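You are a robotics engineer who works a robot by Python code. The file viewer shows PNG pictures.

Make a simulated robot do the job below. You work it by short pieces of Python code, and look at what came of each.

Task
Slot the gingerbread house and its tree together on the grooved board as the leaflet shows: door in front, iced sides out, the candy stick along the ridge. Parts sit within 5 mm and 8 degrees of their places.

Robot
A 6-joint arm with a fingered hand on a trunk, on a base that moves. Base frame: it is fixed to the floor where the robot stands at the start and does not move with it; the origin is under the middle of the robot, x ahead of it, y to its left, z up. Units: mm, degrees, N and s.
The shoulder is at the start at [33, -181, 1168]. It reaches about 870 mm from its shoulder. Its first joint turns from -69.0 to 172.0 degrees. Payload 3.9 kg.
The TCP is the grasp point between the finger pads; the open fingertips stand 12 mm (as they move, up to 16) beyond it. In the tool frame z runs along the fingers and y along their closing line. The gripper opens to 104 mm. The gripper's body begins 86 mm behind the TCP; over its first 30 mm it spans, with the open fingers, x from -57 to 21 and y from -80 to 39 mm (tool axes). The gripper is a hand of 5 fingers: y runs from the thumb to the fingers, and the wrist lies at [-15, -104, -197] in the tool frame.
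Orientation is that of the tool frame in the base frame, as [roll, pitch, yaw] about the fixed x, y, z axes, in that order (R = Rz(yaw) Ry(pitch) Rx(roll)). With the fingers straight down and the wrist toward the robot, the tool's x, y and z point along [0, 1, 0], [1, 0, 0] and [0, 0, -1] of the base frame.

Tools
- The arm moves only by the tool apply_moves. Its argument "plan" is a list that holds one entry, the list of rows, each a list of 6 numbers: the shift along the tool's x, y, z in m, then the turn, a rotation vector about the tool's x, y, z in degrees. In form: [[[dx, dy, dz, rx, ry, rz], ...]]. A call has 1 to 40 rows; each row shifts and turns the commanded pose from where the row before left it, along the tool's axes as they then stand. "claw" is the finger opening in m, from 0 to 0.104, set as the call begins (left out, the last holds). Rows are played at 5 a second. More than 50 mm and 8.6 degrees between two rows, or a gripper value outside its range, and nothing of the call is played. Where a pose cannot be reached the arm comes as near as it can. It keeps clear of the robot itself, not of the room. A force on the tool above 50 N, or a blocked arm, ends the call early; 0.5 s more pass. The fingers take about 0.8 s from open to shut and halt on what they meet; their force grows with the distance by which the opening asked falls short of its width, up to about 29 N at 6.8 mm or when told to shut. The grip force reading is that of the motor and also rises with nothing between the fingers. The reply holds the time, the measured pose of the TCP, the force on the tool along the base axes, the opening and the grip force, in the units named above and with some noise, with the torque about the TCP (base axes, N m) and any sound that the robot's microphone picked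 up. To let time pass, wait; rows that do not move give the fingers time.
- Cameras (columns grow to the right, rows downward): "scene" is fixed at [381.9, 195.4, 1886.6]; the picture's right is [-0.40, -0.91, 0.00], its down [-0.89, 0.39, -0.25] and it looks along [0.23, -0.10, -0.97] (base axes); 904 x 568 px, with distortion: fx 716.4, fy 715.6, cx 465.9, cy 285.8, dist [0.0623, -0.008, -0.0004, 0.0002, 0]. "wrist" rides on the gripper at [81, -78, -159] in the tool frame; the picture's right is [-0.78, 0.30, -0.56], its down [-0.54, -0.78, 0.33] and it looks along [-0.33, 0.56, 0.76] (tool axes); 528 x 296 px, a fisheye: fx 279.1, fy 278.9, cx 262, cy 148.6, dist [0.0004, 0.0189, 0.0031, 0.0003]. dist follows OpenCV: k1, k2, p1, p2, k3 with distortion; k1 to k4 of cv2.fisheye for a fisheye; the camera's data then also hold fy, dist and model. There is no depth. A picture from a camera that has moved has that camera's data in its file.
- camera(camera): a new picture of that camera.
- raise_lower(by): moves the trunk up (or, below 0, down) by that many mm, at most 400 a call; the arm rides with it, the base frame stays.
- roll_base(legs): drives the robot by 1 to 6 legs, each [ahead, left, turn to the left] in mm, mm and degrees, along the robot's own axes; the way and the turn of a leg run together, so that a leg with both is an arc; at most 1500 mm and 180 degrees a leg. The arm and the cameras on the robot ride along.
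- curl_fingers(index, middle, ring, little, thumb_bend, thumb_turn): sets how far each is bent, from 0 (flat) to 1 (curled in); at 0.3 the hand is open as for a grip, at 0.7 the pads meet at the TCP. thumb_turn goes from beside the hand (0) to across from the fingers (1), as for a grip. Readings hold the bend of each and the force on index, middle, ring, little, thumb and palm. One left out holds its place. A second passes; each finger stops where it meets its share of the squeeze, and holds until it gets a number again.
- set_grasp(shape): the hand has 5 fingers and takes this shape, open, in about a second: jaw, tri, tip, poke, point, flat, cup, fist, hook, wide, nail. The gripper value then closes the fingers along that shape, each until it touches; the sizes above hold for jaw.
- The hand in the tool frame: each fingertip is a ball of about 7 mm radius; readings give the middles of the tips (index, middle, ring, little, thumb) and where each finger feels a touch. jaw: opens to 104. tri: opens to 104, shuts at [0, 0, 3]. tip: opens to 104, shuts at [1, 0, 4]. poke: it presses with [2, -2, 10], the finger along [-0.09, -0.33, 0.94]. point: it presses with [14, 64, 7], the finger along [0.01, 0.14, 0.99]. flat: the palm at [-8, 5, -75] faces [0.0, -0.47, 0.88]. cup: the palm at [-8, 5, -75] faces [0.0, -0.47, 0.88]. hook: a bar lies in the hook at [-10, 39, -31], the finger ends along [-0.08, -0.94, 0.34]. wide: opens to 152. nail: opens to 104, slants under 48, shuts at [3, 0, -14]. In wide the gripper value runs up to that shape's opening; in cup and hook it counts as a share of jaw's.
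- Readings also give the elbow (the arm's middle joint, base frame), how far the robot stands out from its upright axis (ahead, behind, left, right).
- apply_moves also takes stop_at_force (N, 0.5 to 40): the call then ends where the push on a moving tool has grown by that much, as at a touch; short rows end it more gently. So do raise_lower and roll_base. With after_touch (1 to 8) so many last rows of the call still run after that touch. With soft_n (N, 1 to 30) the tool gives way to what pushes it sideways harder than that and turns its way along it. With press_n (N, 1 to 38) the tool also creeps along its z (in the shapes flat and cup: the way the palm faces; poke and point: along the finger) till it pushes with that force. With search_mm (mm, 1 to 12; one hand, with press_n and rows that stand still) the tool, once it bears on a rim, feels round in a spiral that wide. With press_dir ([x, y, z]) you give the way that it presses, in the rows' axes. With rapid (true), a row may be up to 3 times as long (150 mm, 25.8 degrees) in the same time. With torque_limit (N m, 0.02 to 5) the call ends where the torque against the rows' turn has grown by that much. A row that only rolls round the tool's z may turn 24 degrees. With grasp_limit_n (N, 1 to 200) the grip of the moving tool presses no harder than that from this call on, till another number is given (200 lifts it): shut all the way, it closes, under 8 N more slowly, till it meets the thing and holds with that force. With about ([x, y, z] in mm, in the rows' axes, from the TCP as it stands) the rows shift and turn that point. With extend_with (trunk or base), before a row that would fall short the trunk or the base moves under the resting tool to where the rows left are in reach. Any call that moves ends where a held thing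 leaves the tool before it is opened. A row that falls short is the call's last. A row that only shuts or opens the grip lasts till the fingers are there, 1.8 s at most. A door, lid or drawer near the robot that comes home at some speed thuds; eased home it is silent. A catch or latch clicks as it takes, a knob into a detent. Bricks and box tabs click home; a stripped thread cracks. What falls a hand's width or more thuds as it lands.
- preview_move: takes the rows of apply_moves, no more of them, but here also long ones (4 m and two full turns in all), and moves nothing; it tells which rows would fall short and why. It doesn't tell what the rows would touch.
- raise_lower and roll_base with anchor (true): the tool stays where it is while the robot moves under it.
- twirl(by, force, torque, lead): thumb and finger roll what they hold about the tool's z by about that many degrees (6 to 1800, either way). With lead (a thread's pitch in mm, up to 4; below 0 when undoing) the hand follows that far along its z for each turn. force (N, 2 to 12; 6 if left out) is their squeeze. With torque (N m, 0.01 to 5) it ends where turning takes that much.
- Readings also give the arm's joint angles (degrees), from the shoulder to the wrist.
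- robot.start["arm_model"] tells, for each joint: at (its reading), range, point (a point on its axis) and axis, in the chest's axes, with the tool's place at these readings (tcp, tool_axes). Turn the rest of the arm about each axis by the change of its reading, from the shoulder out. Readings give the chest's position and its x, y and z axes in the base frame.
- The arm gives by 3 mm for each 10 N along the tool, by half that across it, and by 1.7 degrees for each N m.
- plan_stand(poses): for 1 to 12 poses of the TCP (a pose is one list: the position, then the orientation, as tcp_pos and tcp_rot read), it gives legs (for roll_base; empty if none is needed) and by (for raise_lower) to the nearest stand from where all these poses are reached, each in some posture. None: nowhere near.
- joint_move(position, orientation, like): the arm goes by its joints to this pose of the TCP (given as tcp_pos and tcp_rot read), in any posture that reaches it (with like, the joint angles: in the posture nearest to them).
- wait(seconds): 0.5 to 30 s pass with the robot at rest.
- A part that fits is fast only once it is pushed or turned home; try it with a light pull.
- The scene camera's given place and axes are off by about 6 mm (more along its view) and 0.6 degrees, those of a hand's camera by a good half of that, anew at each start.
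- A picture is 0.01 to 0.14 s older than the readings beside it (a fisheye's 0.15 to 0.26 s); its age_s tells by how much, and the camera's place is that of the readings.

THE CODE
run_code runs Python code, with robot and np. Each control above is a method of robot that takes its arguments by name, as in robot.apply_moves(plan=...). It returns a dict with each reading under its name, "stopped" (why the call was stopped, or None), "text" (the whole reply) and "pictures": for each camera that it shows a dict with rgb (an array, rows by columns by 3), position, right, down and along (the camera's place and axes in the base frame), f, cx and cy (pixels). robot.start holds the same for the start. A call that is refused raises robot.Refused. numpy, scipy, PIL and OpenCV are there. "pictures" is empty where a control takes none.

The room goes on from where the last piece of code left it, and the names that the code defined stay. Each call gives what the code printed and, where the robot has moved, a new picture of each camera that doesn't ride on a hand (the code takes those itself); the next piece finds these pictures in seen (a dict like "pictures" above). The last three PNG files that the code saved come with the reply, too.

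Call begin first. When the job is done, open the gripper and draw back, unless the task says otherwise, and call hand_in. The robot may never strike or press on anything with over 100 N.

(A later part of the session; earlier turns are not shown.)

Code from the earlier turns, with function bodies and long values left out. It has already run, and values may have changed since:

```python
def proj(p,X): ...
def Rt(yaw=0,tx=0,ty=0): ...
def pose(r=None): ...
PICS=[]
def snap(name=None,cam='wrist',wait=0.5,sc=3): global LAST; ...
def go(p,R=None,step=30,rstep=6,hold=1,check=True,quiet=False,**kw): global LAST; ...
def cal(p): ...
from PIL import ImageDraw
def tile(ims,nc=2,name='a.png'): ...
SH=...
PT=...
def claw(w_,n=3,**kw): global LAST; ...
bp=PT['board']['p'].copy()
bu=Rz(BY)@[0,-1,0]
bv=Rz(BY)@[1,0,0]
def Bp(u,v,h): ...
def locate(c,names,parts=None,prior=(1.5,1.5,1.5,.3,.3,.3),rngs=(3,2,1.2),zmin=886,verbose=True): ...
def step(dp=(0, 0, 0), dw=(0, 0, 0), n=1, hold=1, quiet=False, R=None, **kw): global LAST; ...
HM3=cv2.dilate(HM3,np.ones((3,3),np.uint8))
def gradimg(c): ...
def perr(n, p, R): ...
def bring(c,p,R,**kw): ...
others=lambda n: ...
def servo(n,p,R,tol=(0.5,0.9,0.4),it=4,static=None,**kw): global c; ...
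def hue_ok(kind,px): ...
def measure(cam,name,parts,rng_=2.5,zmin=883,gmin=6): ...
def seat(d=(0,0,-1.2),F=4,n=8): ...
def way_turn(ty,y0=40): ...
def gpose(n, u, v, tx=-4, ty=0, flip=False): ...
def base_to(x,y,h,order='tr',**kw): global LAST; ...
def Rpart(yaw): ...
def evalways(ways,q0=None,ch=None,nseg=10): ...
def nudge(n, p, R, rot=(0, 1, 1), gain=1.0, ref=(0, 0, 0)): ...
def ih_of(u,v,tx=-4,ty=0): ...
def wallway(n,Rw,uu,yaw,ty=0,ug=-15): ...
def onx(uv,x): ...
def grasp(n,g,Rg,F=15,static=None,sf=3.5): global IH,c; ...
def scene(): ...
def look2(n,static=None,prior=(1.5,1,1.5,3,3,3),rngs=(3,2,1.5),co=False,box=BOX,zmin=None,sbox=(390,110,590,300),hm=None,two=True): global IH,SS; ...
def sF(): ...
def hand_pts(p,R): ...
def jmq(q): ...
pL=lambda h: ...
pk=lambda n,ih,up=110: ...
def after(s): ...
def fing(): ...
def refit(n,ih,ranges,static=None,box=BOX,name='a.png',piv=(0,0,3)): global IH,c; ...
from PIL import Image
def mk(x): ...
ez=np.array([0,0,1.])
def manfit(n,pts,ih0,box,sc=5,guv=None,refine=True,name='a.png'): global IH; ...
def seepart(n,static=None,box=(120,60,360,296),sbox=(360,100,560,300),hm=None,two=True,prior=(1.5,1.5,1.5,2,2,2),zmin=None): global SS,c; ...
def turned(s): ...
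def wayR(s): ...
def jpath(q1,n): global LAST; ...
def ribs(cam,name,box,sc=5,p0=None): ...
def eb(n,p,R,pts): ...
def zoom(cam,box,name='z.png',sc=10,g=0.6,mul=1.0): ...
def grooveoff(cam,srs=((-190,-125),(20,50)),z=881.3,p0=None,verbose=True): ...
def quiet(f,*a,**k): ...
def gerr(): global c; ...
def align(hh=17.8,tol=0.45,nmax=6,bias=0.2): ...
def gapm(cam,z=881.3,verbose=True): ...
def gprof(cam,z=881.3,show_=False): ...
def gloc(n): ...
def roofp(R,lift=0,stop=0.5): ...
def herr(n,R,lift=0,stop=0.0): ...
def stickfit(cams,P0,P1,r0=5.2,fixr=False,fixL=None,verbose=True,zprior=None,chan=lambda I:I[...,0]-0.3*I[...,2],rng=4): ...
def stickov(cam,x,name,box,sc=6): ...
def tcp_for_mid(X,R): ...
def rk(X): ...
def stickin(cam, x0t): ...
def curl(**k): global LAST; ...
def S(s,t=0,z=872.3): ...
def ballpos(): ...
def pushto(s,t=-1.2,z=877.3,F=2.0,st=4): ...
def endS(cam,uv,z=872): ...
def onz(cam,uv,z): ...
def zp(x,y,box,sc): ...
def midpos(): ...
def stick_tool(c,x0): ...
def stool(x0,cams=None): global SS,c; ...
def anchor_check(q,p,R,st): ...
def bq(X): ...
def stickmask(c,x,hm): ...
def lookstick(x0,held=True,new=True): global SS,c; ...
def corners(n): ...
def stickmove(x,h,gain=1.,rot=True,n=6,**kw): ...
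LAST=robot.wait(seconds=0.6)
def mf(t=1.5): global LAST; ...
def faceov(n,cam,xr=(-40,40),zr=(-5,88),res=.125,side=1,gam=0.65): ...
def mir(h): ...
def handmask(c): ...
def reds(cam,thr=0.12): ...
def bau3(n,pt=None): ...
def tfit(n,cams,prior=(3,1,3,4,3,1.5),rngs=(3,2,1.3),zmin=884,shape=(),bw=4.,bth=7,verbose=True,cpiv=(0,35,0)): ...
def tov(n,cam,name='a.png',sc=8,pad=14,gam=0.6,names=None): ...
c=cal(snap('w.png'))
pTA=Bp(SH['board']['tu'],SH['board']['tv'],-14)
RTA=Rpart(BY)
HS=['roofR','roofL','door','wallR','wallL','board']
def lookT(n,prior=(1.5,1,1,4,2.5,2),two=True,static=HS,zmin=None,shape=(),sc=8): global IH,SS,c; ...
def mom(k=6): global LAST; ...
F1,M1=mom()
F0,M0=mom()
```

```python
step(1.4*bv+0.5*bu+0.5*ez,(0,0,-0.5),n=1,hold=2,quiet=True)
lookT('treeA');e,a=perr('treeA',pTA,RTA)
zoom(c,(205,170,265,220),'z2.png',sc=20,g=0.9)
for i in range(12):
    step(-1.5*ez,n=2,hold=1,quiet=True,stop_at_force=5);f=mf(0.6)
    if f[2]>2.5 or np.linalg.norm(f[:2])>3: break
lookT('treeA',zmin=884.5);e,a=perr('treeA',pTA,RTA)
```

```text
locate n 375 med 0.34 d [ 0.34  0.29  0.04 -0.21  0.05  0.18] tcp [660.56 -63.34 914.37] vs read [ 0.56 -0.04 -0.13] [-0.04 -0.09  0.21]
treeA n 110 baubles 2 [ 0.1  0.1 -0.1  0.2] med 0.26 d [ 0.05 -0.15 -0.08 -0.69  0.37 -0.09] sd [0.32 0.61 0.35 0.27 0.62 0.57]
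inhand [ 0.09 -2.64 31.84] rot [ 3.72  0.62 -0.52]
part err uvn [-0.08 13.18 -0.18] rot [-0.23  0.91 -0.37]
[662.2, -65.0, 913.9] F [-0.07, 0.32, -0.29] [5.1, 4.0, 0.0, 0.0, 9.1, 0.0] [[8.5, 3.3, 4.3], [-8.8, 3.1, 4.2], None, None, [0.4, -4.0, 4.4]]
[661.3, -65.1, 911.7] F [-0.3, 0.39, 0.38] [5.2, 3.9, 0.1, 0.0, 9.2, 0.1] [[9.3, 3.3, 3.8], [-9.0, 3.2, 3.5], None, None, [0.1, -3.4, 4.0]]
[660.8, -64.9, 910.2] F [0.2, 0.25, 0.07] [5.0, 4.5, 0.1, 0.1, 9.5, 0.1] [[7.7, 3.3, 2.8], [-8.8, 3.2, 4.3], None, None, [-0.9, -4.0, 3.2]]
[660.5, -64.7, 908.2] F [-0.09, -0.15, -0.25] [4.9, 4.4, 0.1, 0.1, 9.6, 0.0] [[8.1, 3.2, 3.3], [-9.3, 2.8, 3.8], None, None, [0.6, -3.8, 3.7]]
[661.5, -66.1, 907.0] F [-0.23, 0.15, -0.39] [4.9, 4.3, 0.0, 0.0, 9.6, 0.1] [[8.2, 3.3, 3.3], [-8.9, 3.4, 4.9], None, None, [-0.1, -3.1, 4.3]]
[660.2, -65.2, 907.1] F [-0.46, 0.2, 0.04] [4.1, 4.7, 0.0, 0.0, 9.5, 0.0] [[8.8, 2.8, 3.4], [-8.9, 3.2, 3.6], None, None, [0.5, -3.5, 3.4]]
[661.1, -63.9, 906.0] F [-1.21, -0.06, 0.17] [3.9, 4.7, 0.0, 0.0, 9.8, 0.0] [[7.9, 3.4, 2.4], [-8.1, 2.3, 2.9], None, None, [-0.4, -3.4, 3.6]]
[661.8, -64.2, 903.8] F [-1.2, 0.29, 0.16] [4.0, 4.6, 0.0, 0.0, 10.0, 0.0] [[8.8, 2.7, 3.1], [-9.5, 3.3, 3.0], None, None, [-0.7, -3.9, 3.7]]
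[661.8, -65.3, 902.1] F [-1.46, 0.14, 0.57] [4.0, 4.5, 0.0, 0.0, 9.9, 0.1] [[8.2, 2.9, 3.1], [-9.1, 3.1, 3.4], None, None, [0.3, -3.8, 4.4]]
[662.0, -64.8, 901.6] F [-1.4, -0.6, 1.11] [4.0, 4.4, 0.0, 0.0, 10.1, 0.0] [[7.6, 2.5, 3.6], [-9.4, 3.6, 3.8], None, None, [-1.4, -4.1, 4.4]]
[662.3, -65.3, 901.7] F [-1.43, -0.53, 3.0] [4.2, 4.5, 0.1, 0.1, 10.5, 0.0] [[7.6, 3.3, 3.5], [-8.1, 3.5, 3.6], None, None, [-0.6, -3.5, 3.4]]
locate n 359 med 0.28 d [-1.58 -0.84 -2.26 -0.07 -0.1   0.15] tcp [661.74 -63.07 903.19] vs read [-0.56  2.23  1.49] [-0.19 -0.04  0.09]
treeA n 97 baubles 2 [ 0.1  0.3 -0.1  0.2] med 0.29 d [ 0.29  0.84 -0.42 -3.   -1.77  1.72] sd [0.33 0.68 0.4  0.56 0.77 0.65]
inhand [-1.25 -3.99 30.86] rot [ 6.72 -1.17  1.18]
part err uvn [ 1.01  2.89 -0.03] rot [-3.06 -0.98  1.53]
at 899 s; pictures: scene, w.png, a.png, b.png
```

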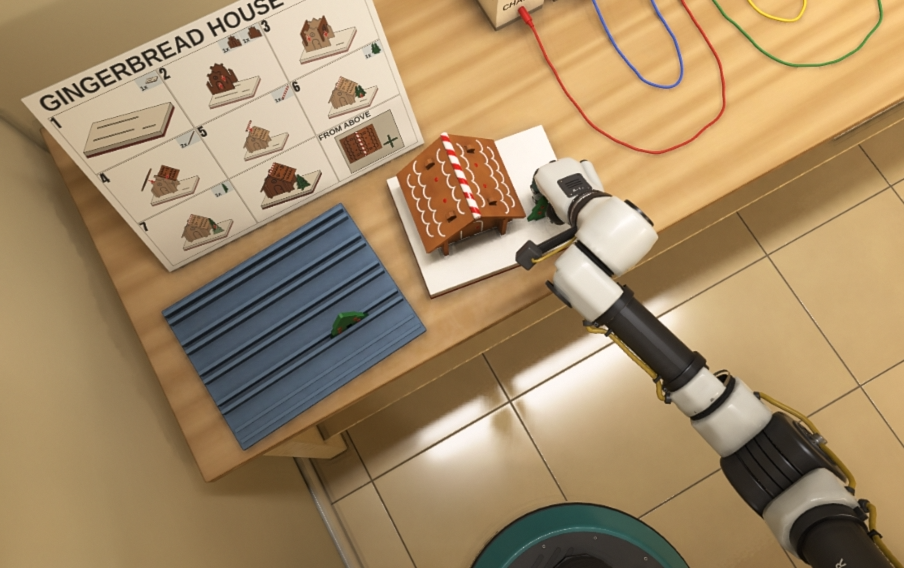

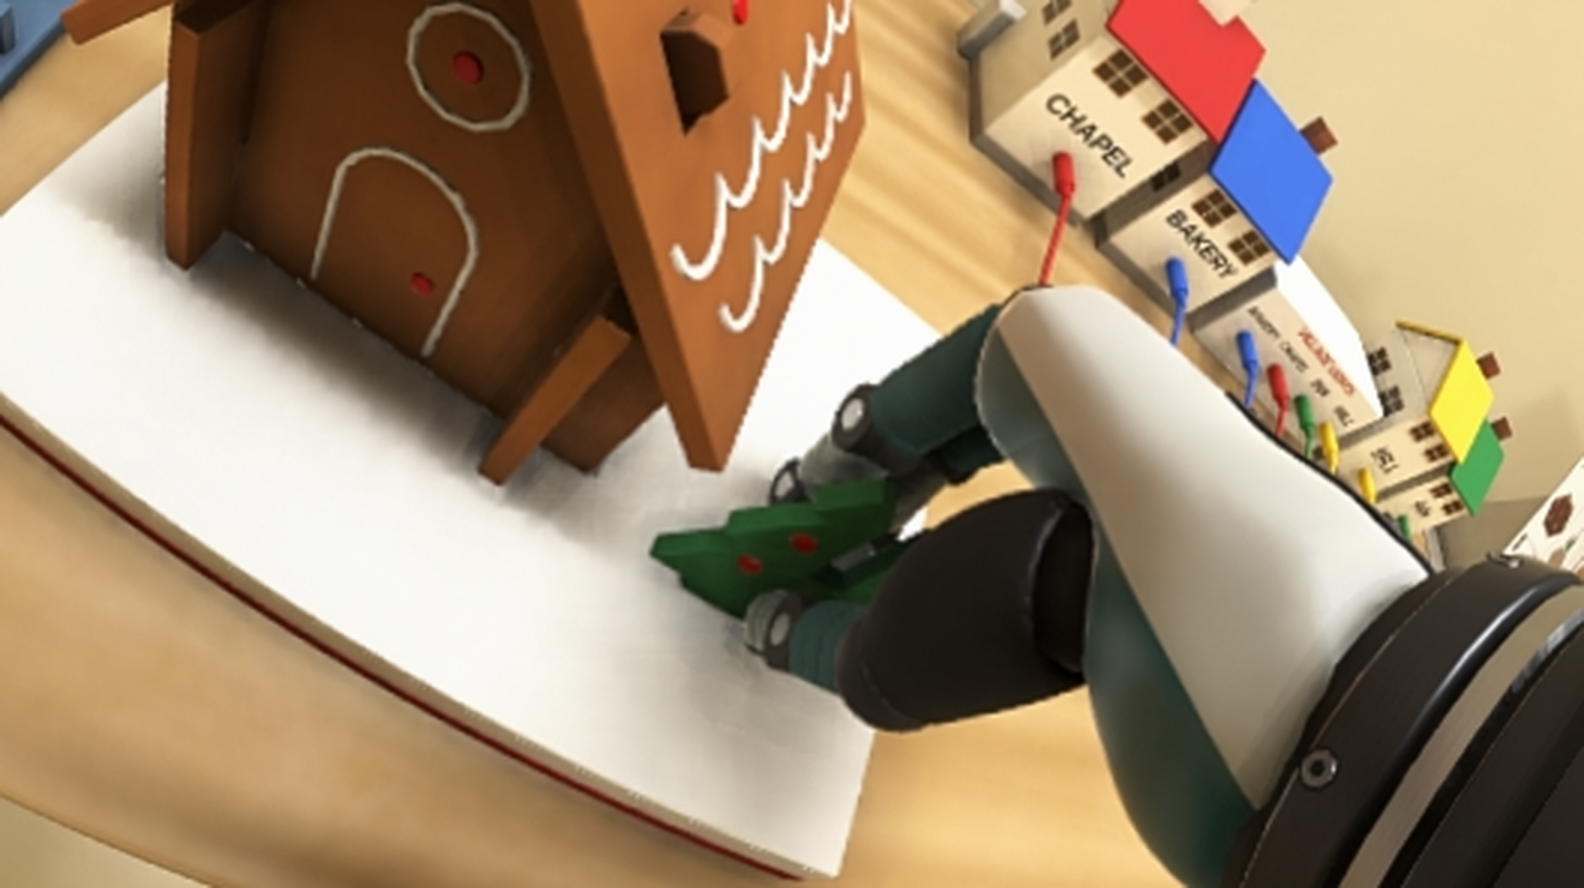

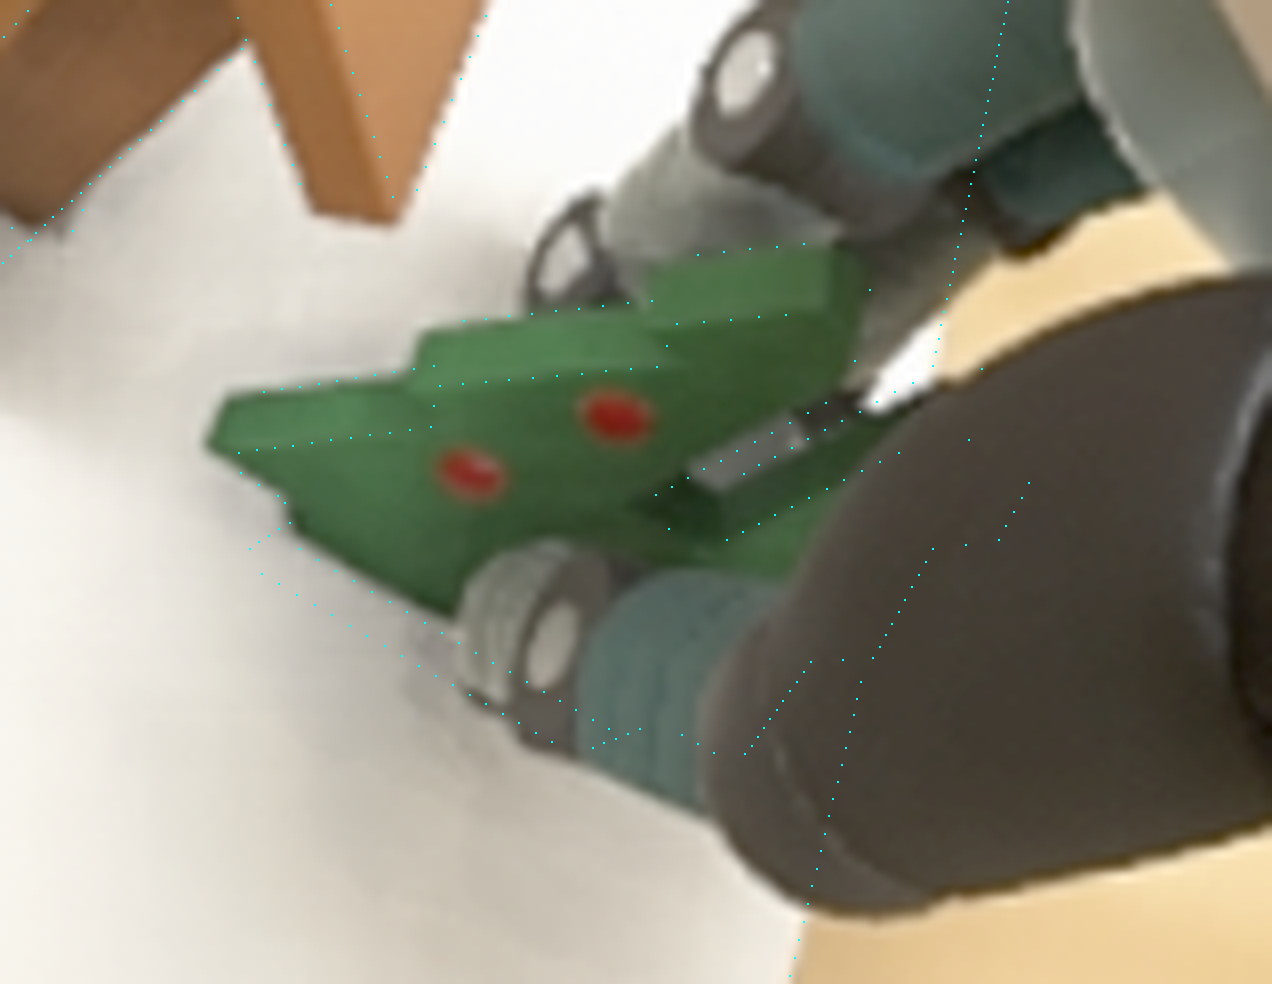

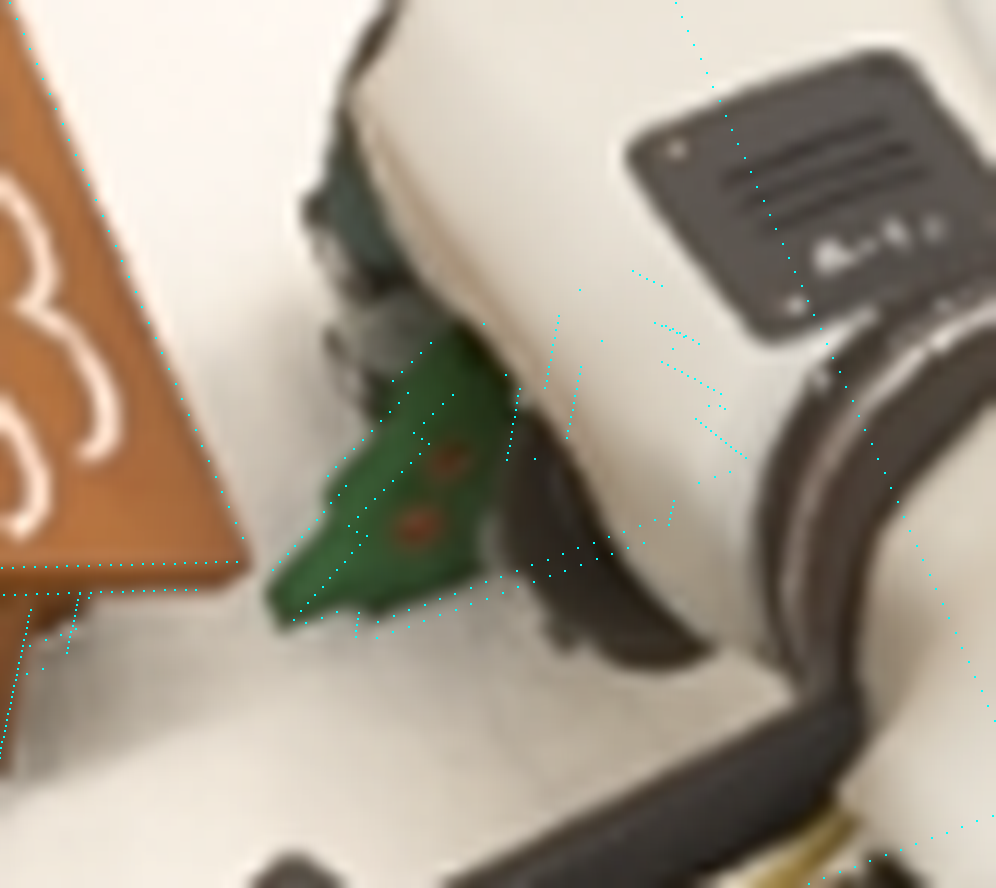

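```python
print('door bottom below board top',PT['door']['p'][2]-bp[2],PT['star']['p'][2]-bp[2],SH['gable'])
step(-1.8*bv+0.3*ez,n=2,hold=1,quiet=True);mf(0.8)
for i in range(4):
    step(-1.0*ez,n=1,hold=1,quiet=True,stop_at_force=5);f=mf(0.6)
    if f[2]>4.5 or np.linalg.norm(f[:2])>3: break
lookT('treeA',zmin=884.5);e,a=perr('treeA',pTA,RTA)
```

```text
door bottom below board top -15.506514852731357 -15.52807434351871 {'W': np.float64(126.83845547335832), 'H': np.float64(136.06745876611478), 'sc': np.float64(43.855238506747966), 'sw': np.float64(9.066278223506028), 'sb': np.float64(44.96486058388341), 'pc': np.float64(32.50901730514281), 'pw': np.float64(12.923550981320787), 'pl': np.float64(14.036116260408841), 't': np.float64(6.538993842794596)}
[660.2, -63.6, 901.7] F [-0.13, -0.61, 2.94] [4.6, 4.9, 0.1, 0.0, 9.6, 0.1] [[8.4, 3.4, 4.3], [-8.7, 3.0, 4.0], None, None, [-0.7, -4.1, 3.8]]
[660.8, -63.6, 901.6] F [-0.57, -0.21, 3.93] [4.6, 5.0, 0.0, 0.0, 10.2, 0.1] [[8.2, 3.0, 3.1], [-8.6, 3.1, 2.6], None, None, [-0.5, -3.9, 4.4]]
[660.4, -63.5, 901.4] F [-0.55, -0.78, 5.41] [4.5, 5.1, 0.1, 0.1, 10.3, 0.1] [[7.6, 3.4, 3.3], [-8.9, 2.9, 2.6], None, None, [-2.0, -4.6, 4.5]]
locate n 371 med 0.29 d [-1.15 -1.03 -1.28  0.12 -0.23  0.09] tcp [660.52 -62.78 902.88] vs read [0.12 0.72 1.48] [-0.25 -0.05 -0.06]
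treeA n 97 baubles 2 [ 0.1  0.2 -0.1  0.1] med 0.38 d [ 0.06  0.48  0.23  2.16 -0.28  0.28] sd [0.3  0.65 0.43 0.52 0.78 0.62]
inhand [-1.5  -2.85 30.47] rot [ 4.55 -1.49  1.42]
part err uvn [1.06 3.04 0.02] rot [-0.78 -1.28  1.89]
at 903 s; pictures: scene, w.png, a.png, b.png
```

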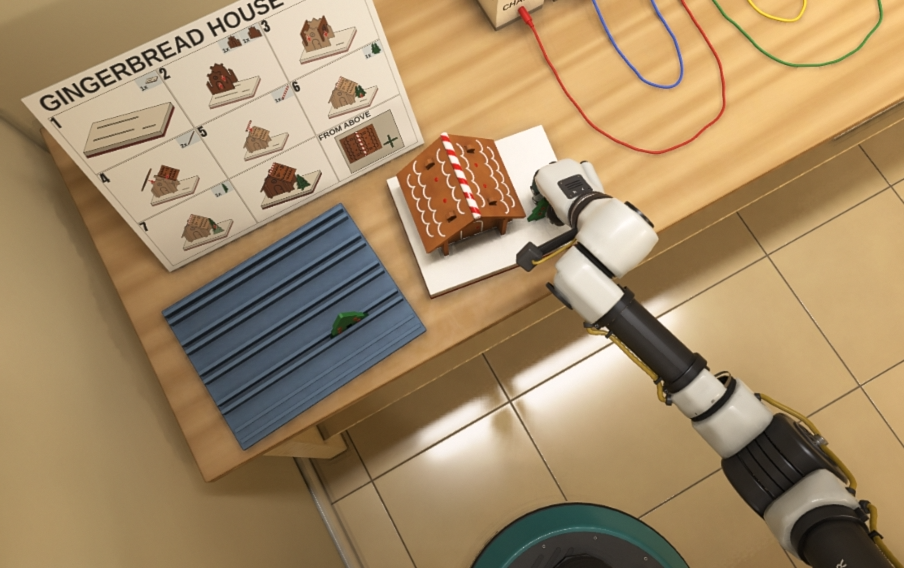

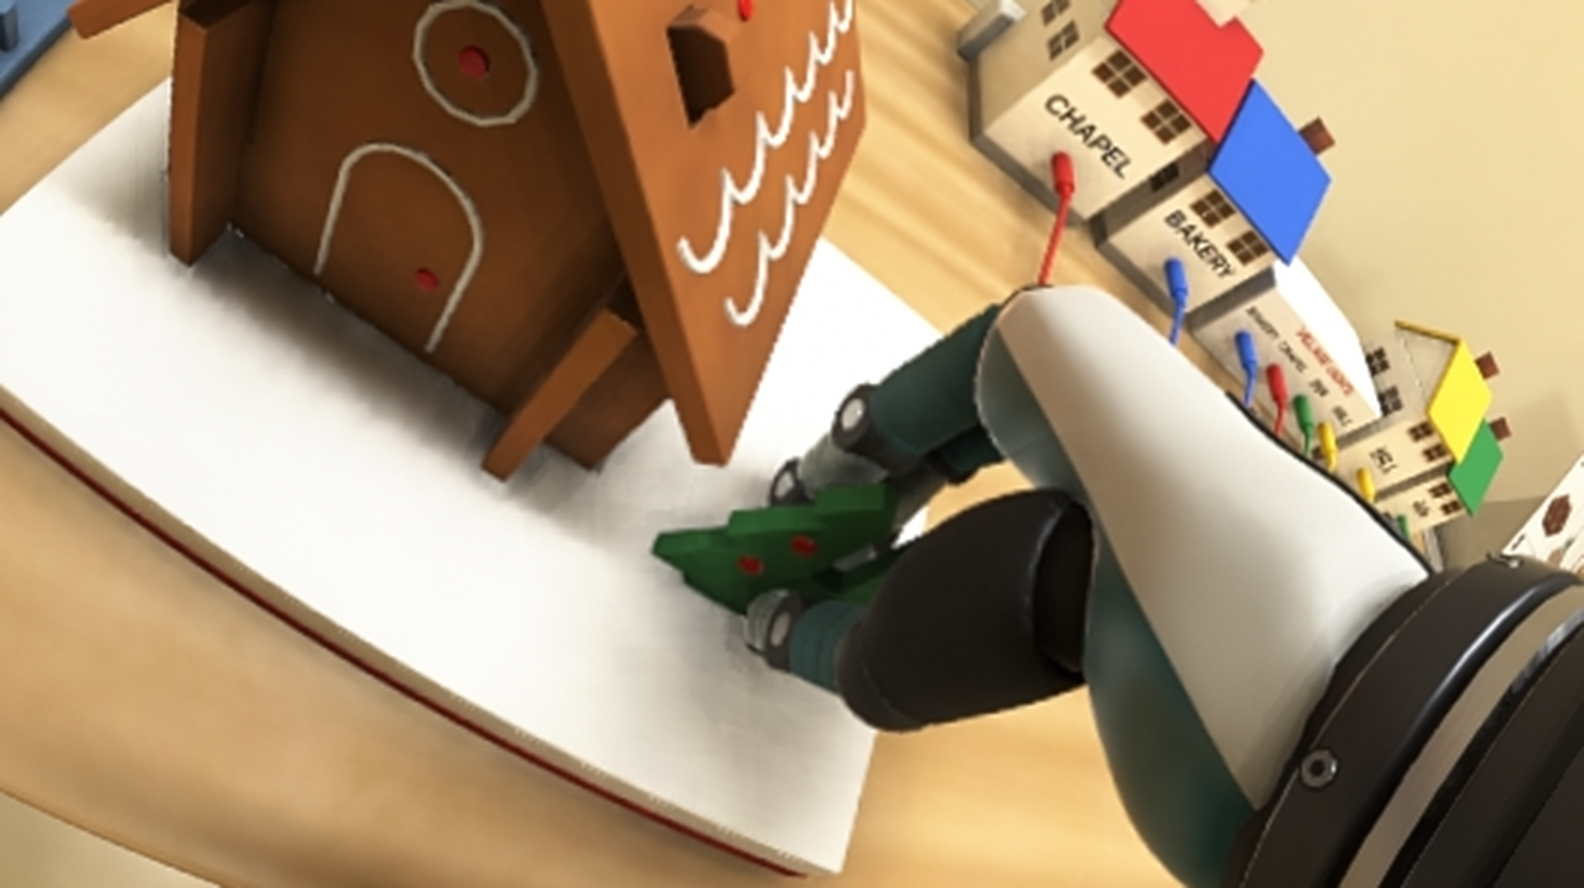

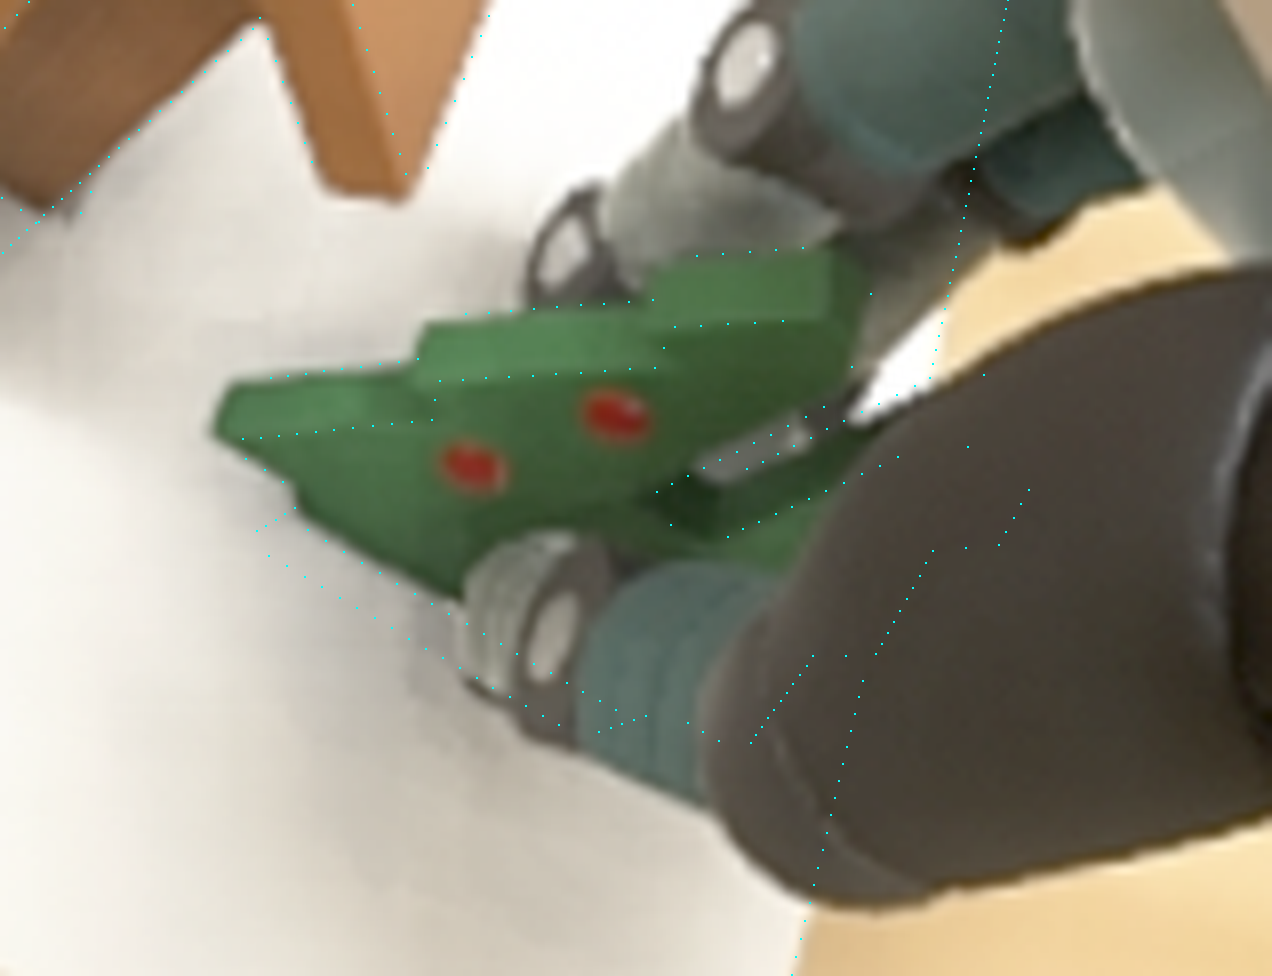

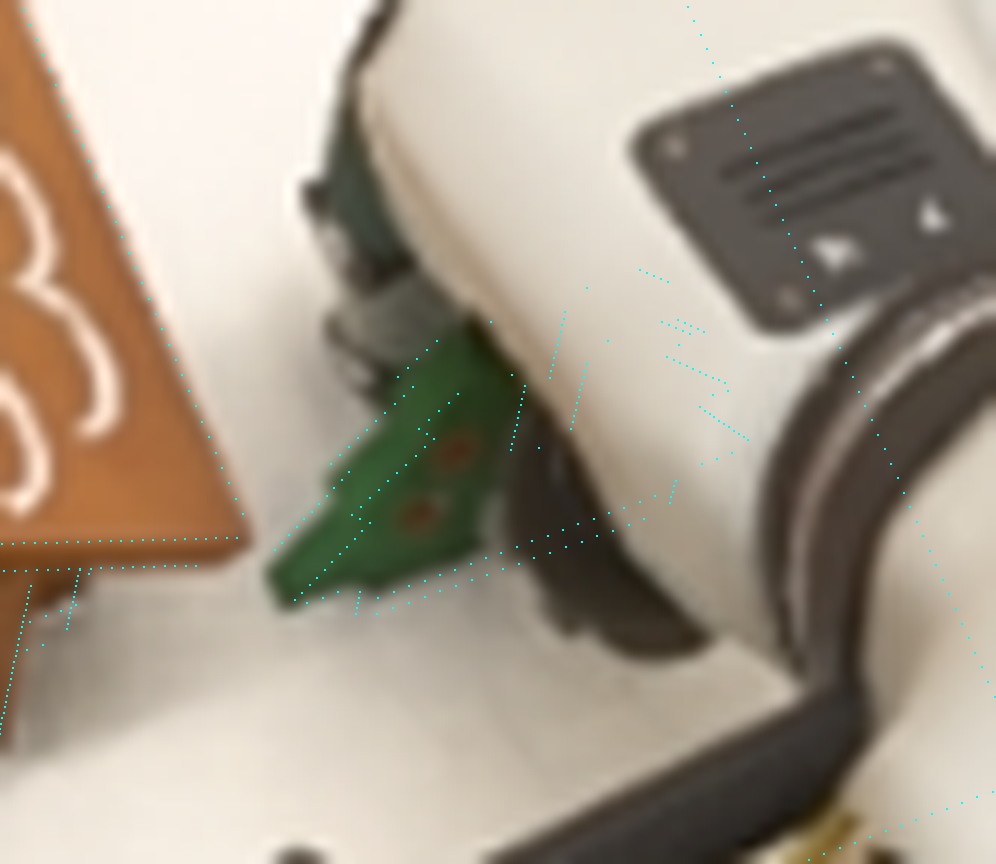

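```python
F2,M2=mom(8);print('dF',F2-F0,'dM',(M2-M0)*1000)
idx=[i for i,p in enumerate(PICS) if p['cam']=='wrist' and np.linalg.norm(p['tp']-[657,-66.3,941.6])<3];print(idx)
cg=cal(PICS[idx[0]]);cg['hm']=HM3;cg=locate(cg,['board'],verbose=False)
cg2=cal(PICS[233]);cg2['hm']=HM3;cg2=locate(cg2,['board'],verbose=False)
def grooveov(cam,sc=22,depths=(0,4,11,15.5)):
    s=SH['board'];P=lambda a,b,h:Bp(s['tu']+a*s['tl']/2,s['tv']+b*s['gw']/2,-h)
    uv=proj(cam,np.array([P(a,b,0) for a in(-1,1) for b in(-1,1)]));a0=(uv.min(0)-6).astype(int);box=(a0[0],a0[1],a0[0]+56,a0[1]+48)
    I=Image.fromarray(cam['rgb']).crop(box).resize((56*sc//1,48*sc//1),Image.BICUBIC);raw=np.array(I);d=ImageDraw.Draw(I)
    for h,col in zip(depths,('cyan','yellow','red','blue')):
        for a in (-1,1):
            for b in (-1,1):
                u=(proj(cam,P(a,b,h)).ravel()-box[:2]+.5)*sc;d.ellipse([u[0]-3,u[1]-3,u[0]+3,u[1]+3],fill=col)
    return np.array(I)
tile([grooveov(cg,16),grooveov(cg2,16)],2,'z.png')
```

```text
F [-0.55 -1.3   5.19] M(Nmm) [-16.25  -5.    10.  ]
dF [-0.65 -1.35  5.41] dM [-19.58  16.67  -5.  ]
[258]
at 907 s; pictures: scene, z.png
```

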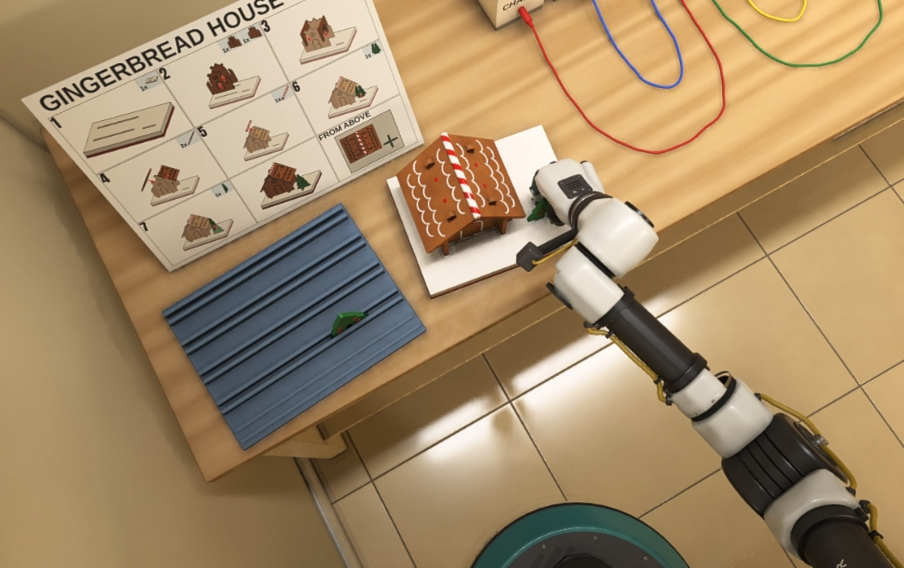

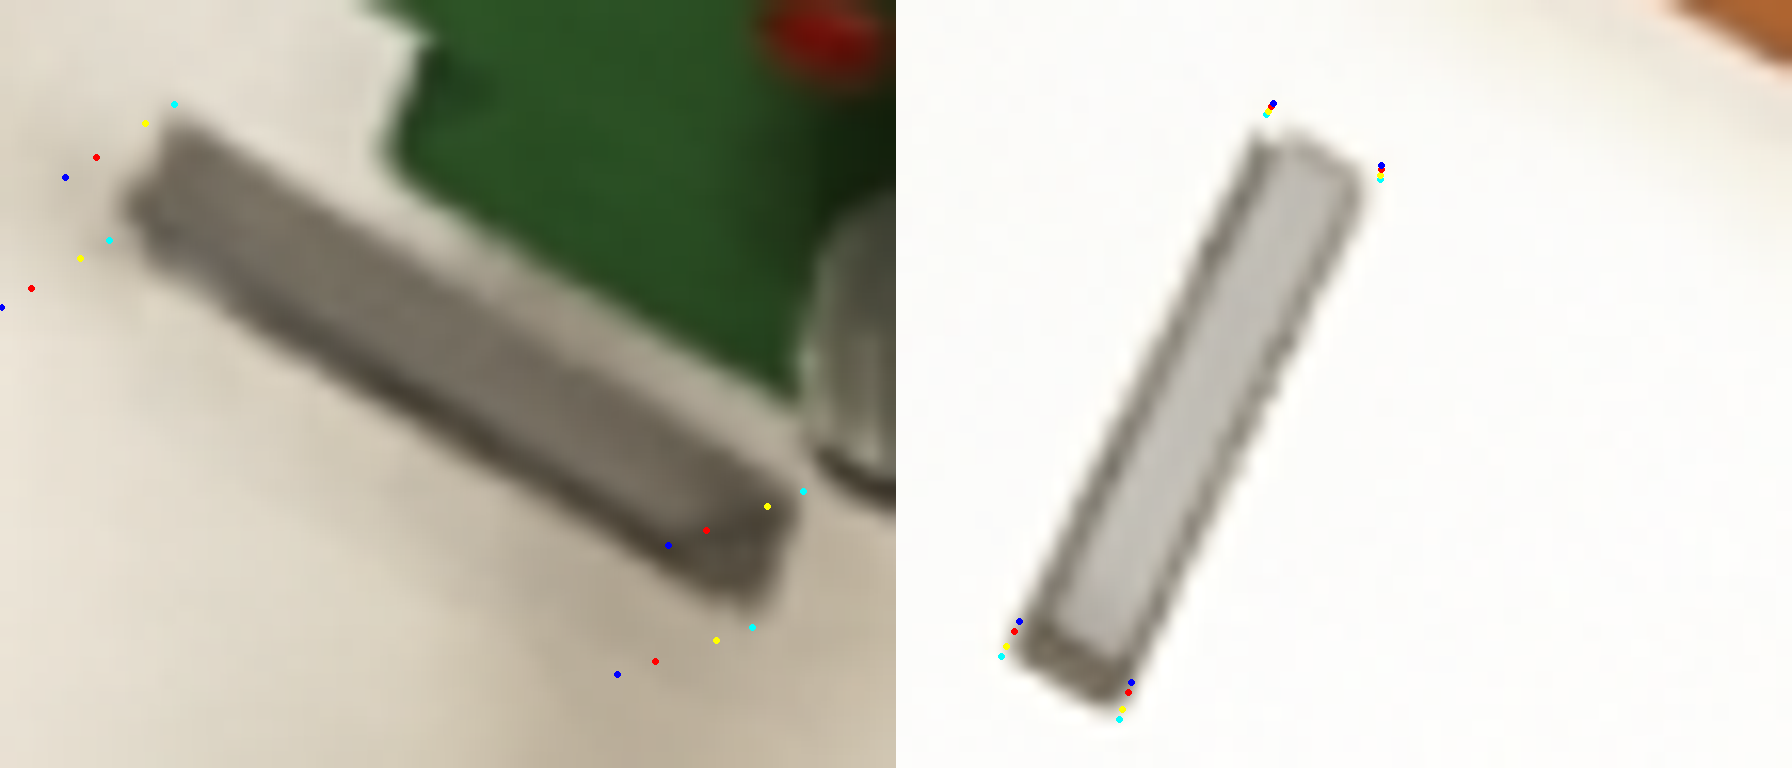

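```python
step(3.5*ez+1.0*bu,RTA@[0,0.8,-1.2],n=3,hold=1,quiet=True);mf(0.8)
lookT('treeA',zmin=884.5);e,a=perr('treeA',pTA,RTA)
for i in range(7):
    step(-1.2*ez,n=1,hold=1,quiet=True,stop_at_force=5);f=mf(0.6)
    if f[2]>5 or np.linalg.norm(f[:2])>3: break
lookT('treeA',zmin=884.5);e,a=perr('treeA',pTA,RTA)
```

```text
[659.3, -64.3, 902.0] F [0.82, 0.95, 2.71] [5.3, 4.5, 0.0, 0.0, 8.8, 0.0] [[9.2, 3.8, 3.5], [-9.0, 3.2, 4.2], None, None, [0.9, -3.8, 2.9]]
locate n 354 med 0.28 d [-0.71 -0.89 -1.72 -0.02 -0.16  0.17] tcp [659.4  -63.52 903.45] vs read [0.1  0.78 1.45] [-0.3  -0.02  0.09]
treeA n 98 baubles 2 [0.  0.2 0.  0.1] med 0.29 d [-1.11 -0.21  0.35  1.98 -0.45  0.66] sd [0.29 0.64 0.39 0.5  0.75 0.63]
inhand [-0.83 -1.99 30.75] rot [ 2.58 -2.19  1.82]
part err uvn [0.77 3.37 0.36] rot [ 0.96 -1.14  1.82]
[659.7, -64.3, 901.9] F [0.26, 0.79, 3.38] [5.5, 3.7, 0.0, 0.0, 9.2, 0.0] [[9.2, 3.4, 3.9], [-9.1, 3.3, 4.2], None, None, [0.1, -3.8, 4.5]]
[660.0, -64.1, 901.6] F [-0.33, 0.46, 4.76] [5.5, 3.7, 0.1, 0.0, 9.5, 0.2] [[8.9, 2.6, 4.4], [-9.0, 3.9, 4.8], None, None, [-0.3, -4.3, 3.9]]
[659.6, -64.2, 901.4] F [0.26, 0.85, 6.15] [6.0, 4.1, 0.0, 0.0, 9.5, 0.0] [[9.0, 1.9, 4.1], [-9.4, 3.4, 3.8], None, None, [0.4, -3.6, 4.0]]
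locate n 349 med 0.29 d [-0.83 -1.33 -1.76 -0.01 -0.14  0.09] tcp [659.63 -63.59 902.96] vs read [0.03 0.71 1.56] [-0.15 -0.07 -0.02]
treeA n 102 baubles 2 [-0.1  0.2  0.1  0.2] med 0.35 d [ 0.19  0.22  0.26 -0.17 -0.21 -0.12] sd [0.28 0.64 0.37 0.5  0.71 0.64]
inhand [-0.92 -2.34 30.51] rot [ 2.74 -2.07  2.04]
part err uvn [0.9  3.1  0.41] rot [ 0.94 -1.36  1.65]
at 914 s; pictures: scene, w.png, a.png, b.png
```

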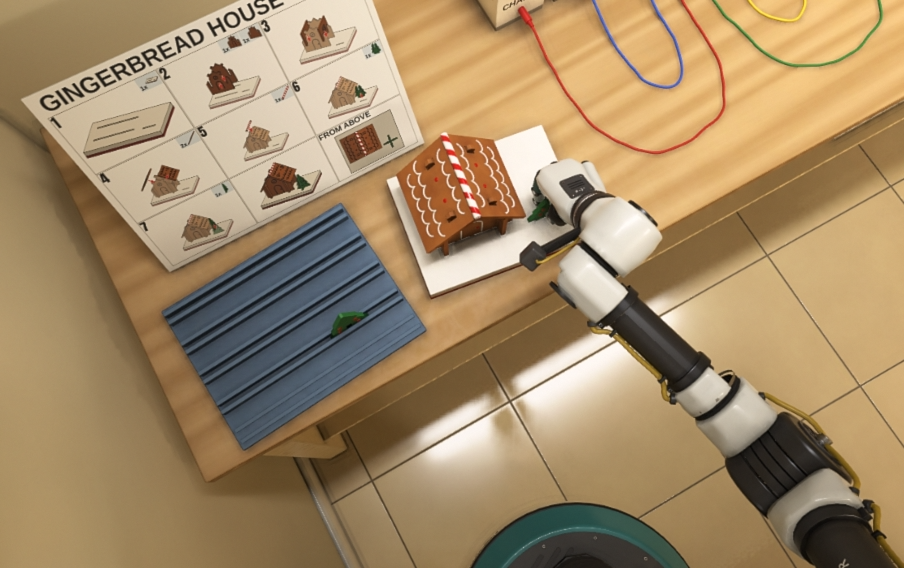

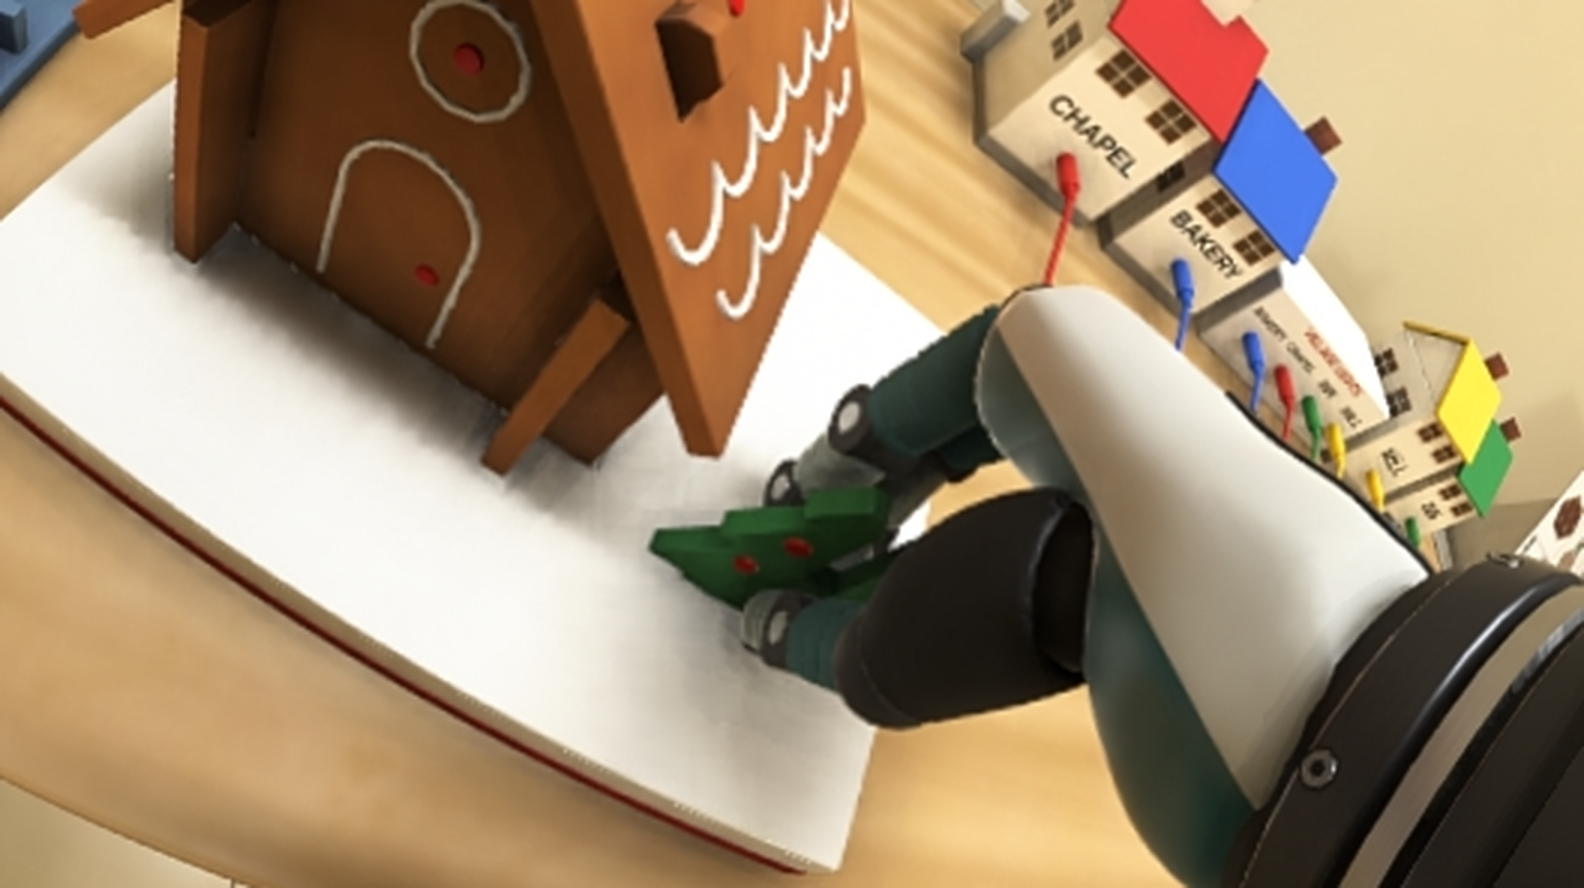

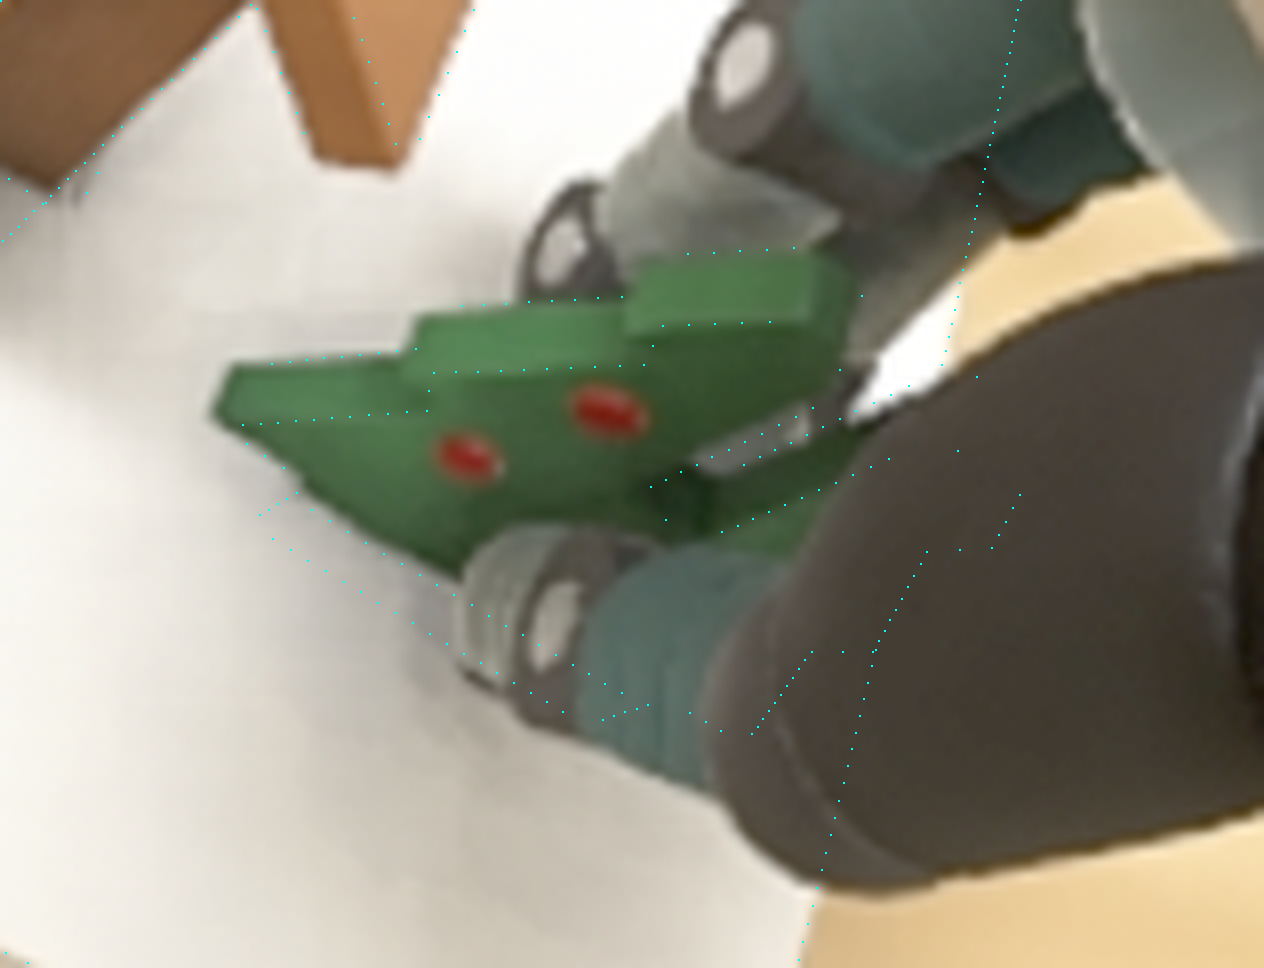

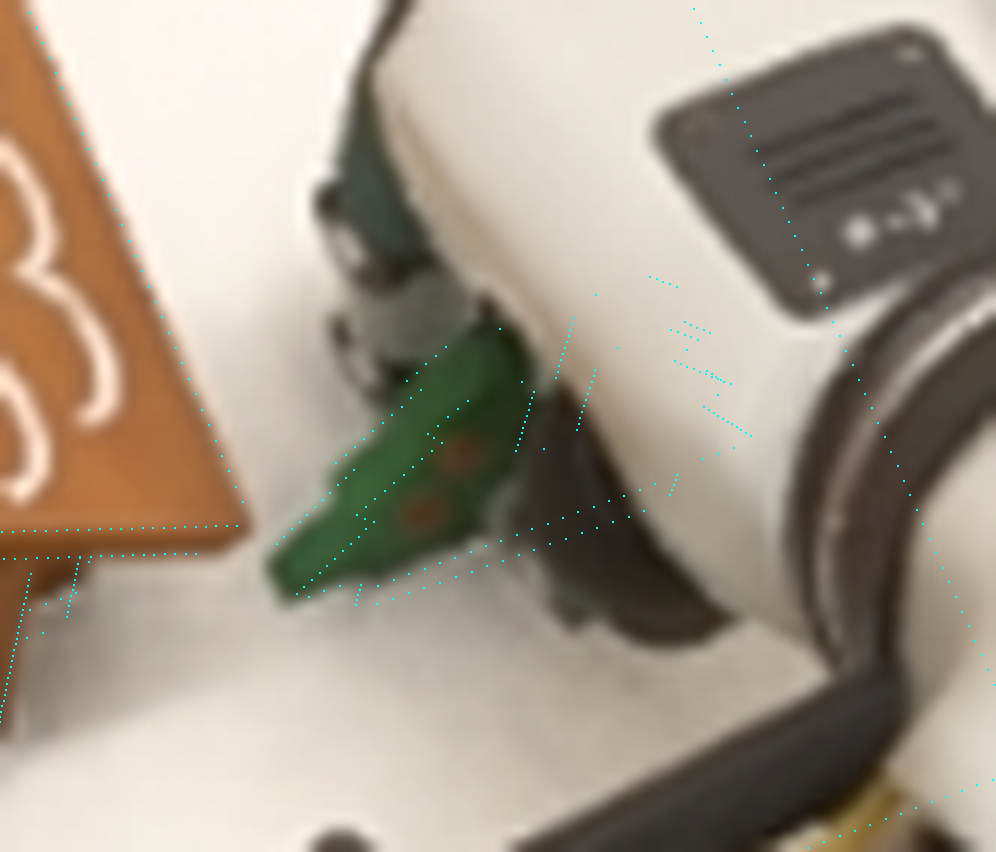

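```python
step(3.0*ez+0.6*bv-0.4*bu,n=2,hold=1,quiet=True);mf(0.6)
claw(0,n=3,grasp_limit_n=4);claw(12,n=4);claw(24,n=4,grasp_limit_n=9);mf(0.5)
step((0,0,62),n=8,stop_at_force=2);fing()
p1,R1=pose()
go(np.array([600,-95,965.]),Rt(-3,-14),step=15)
c=cal(snap('w.png'));SS=scene();c['hm']=HM3;c=locate(c,HS);c['hm']=np.zeros_like(HM3)
SH['treeA'].update(t=6.6,fw=20.3,w0=31.5,a1=20.7,b1=25.2,a2=14.,b2=18.,sw=4.3)
PT['treeA']=dict(PT['treeA'],p=pTA.copy(),R=RTA.copy())
tfit('treeA',[c,SS],prior=(2,3,1,3,2,2),zmin=885);perr('treeA',pTA,RTA)
tov('treeA',c,'a.png',10,pad=15);tov('treeA',SS,'b.png',14,pad=15,gam=0.8)
```

```text
[660.1, -64.2, 901.8] F [0.04, 0.42, 2.63] [5.3, 3.7, 0.0, 0.1, 9.3, 0.0] [[9.2, 3.3, 3.8], [-8.8, 2.8, 3.5], None, None, [-0.1, -3.5, 4.2]]
w 2.3 F 3.8 [3.0, 2.1, 0.0, 0.0, 5.2, 0.0] [[7.9, 8.1, 3.6], [-8.8, 8.0, 4.3], [-25.5, -4.6, -63.9], [-36.2, -5.7, -68.6], [-0.1, -9.2, 3.4]] [-0.7, 0.4, 1.5] None
w 10.4 F 0.0 [0.0, 0.1, 0.0, 0.0, 0.1, 0.1] [[9.6, 13.1, 4.1], [-8.0, 13.0, 3.8], [-25.6, -7.4, -56.3], [-36.8, -8.3, -61.6], [-0.4, -13.9, 3.4]] [-0.1, 0.6, 0.2] None
w 22.2 F 0.0 [0.0, 0.0, 0.0, 0.0, 0.0, 0.0] [[9.4, 19.4, 4.2], [-8.7, 20.0, 3.3], [-25.6, -7.4, -56.3], [-36.5, -8.4, -61.8], [-0.5, -19.7, 4.0]] [-0.7, 0.5, 0.8] None
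[659.9, -64.8, 900.3] F [0.14, 0.32, 0.4] [0.0, 0.0, 0.1, 0.1, 0.0, 0.0] None
{'stopped': None, 'tcp_pos': [658.9, -63.5, 962.3], 'tcp_rot': [176.6, -0.5, 88.1], 'contact_force': [-0.2, -0.9, -0.6], 'mean force': None, 'gripper_width': 22.2, 'grip_force': 0.1}
[[9.4, 19.4, 4.2], [-8.7, 20.0, 3.3], [-25.6, -7.4, -56.3], [-36.5, -8.4, -61.8], [-0.5, -19.7, 4.0]] [0.0, 0.0, 0.0, 0.1, 0.0, 0.0] None 0.1
{'clock': 924.9, 'stopped': None, 'tcp_pos': [599.9, -96.3, 965.1], 'tcp_rot': [165.9, -0.5, 87.5], 'contact_force': [0.3, -0.3, 0.1], 'gripper_width': 22.2, 'grip_force': 0.0, 'joint angles': [-3.3, 43.9, 0.0, 103.5, 6.8, -59.5, 51.1]}
locate n 535 med 0.31 d [-0.38 -2.34 -0.52  0.37 -0.08  0.2 ] tcp [600.25 -95.66 966.07] vs read [0.35 0.44 0.97] [-0.27  0.3  -0.17]
treeA n 125 baubles 4 [-0.2  0.2  0.4  0.3 -0.5  0.3  0.1  0.6] med 0.29 d [ 0.36  0.53  0.16 -0.39  0.83 -0.19] sd [0.15 0.35 0.33 0.52 0.61 0.35]
part err uvn [0.25 0.53 0.4 ] rot [-0.39  0.83 -0.19]
at 925 s; pictures: scene, w.png, a.png, b.png
```

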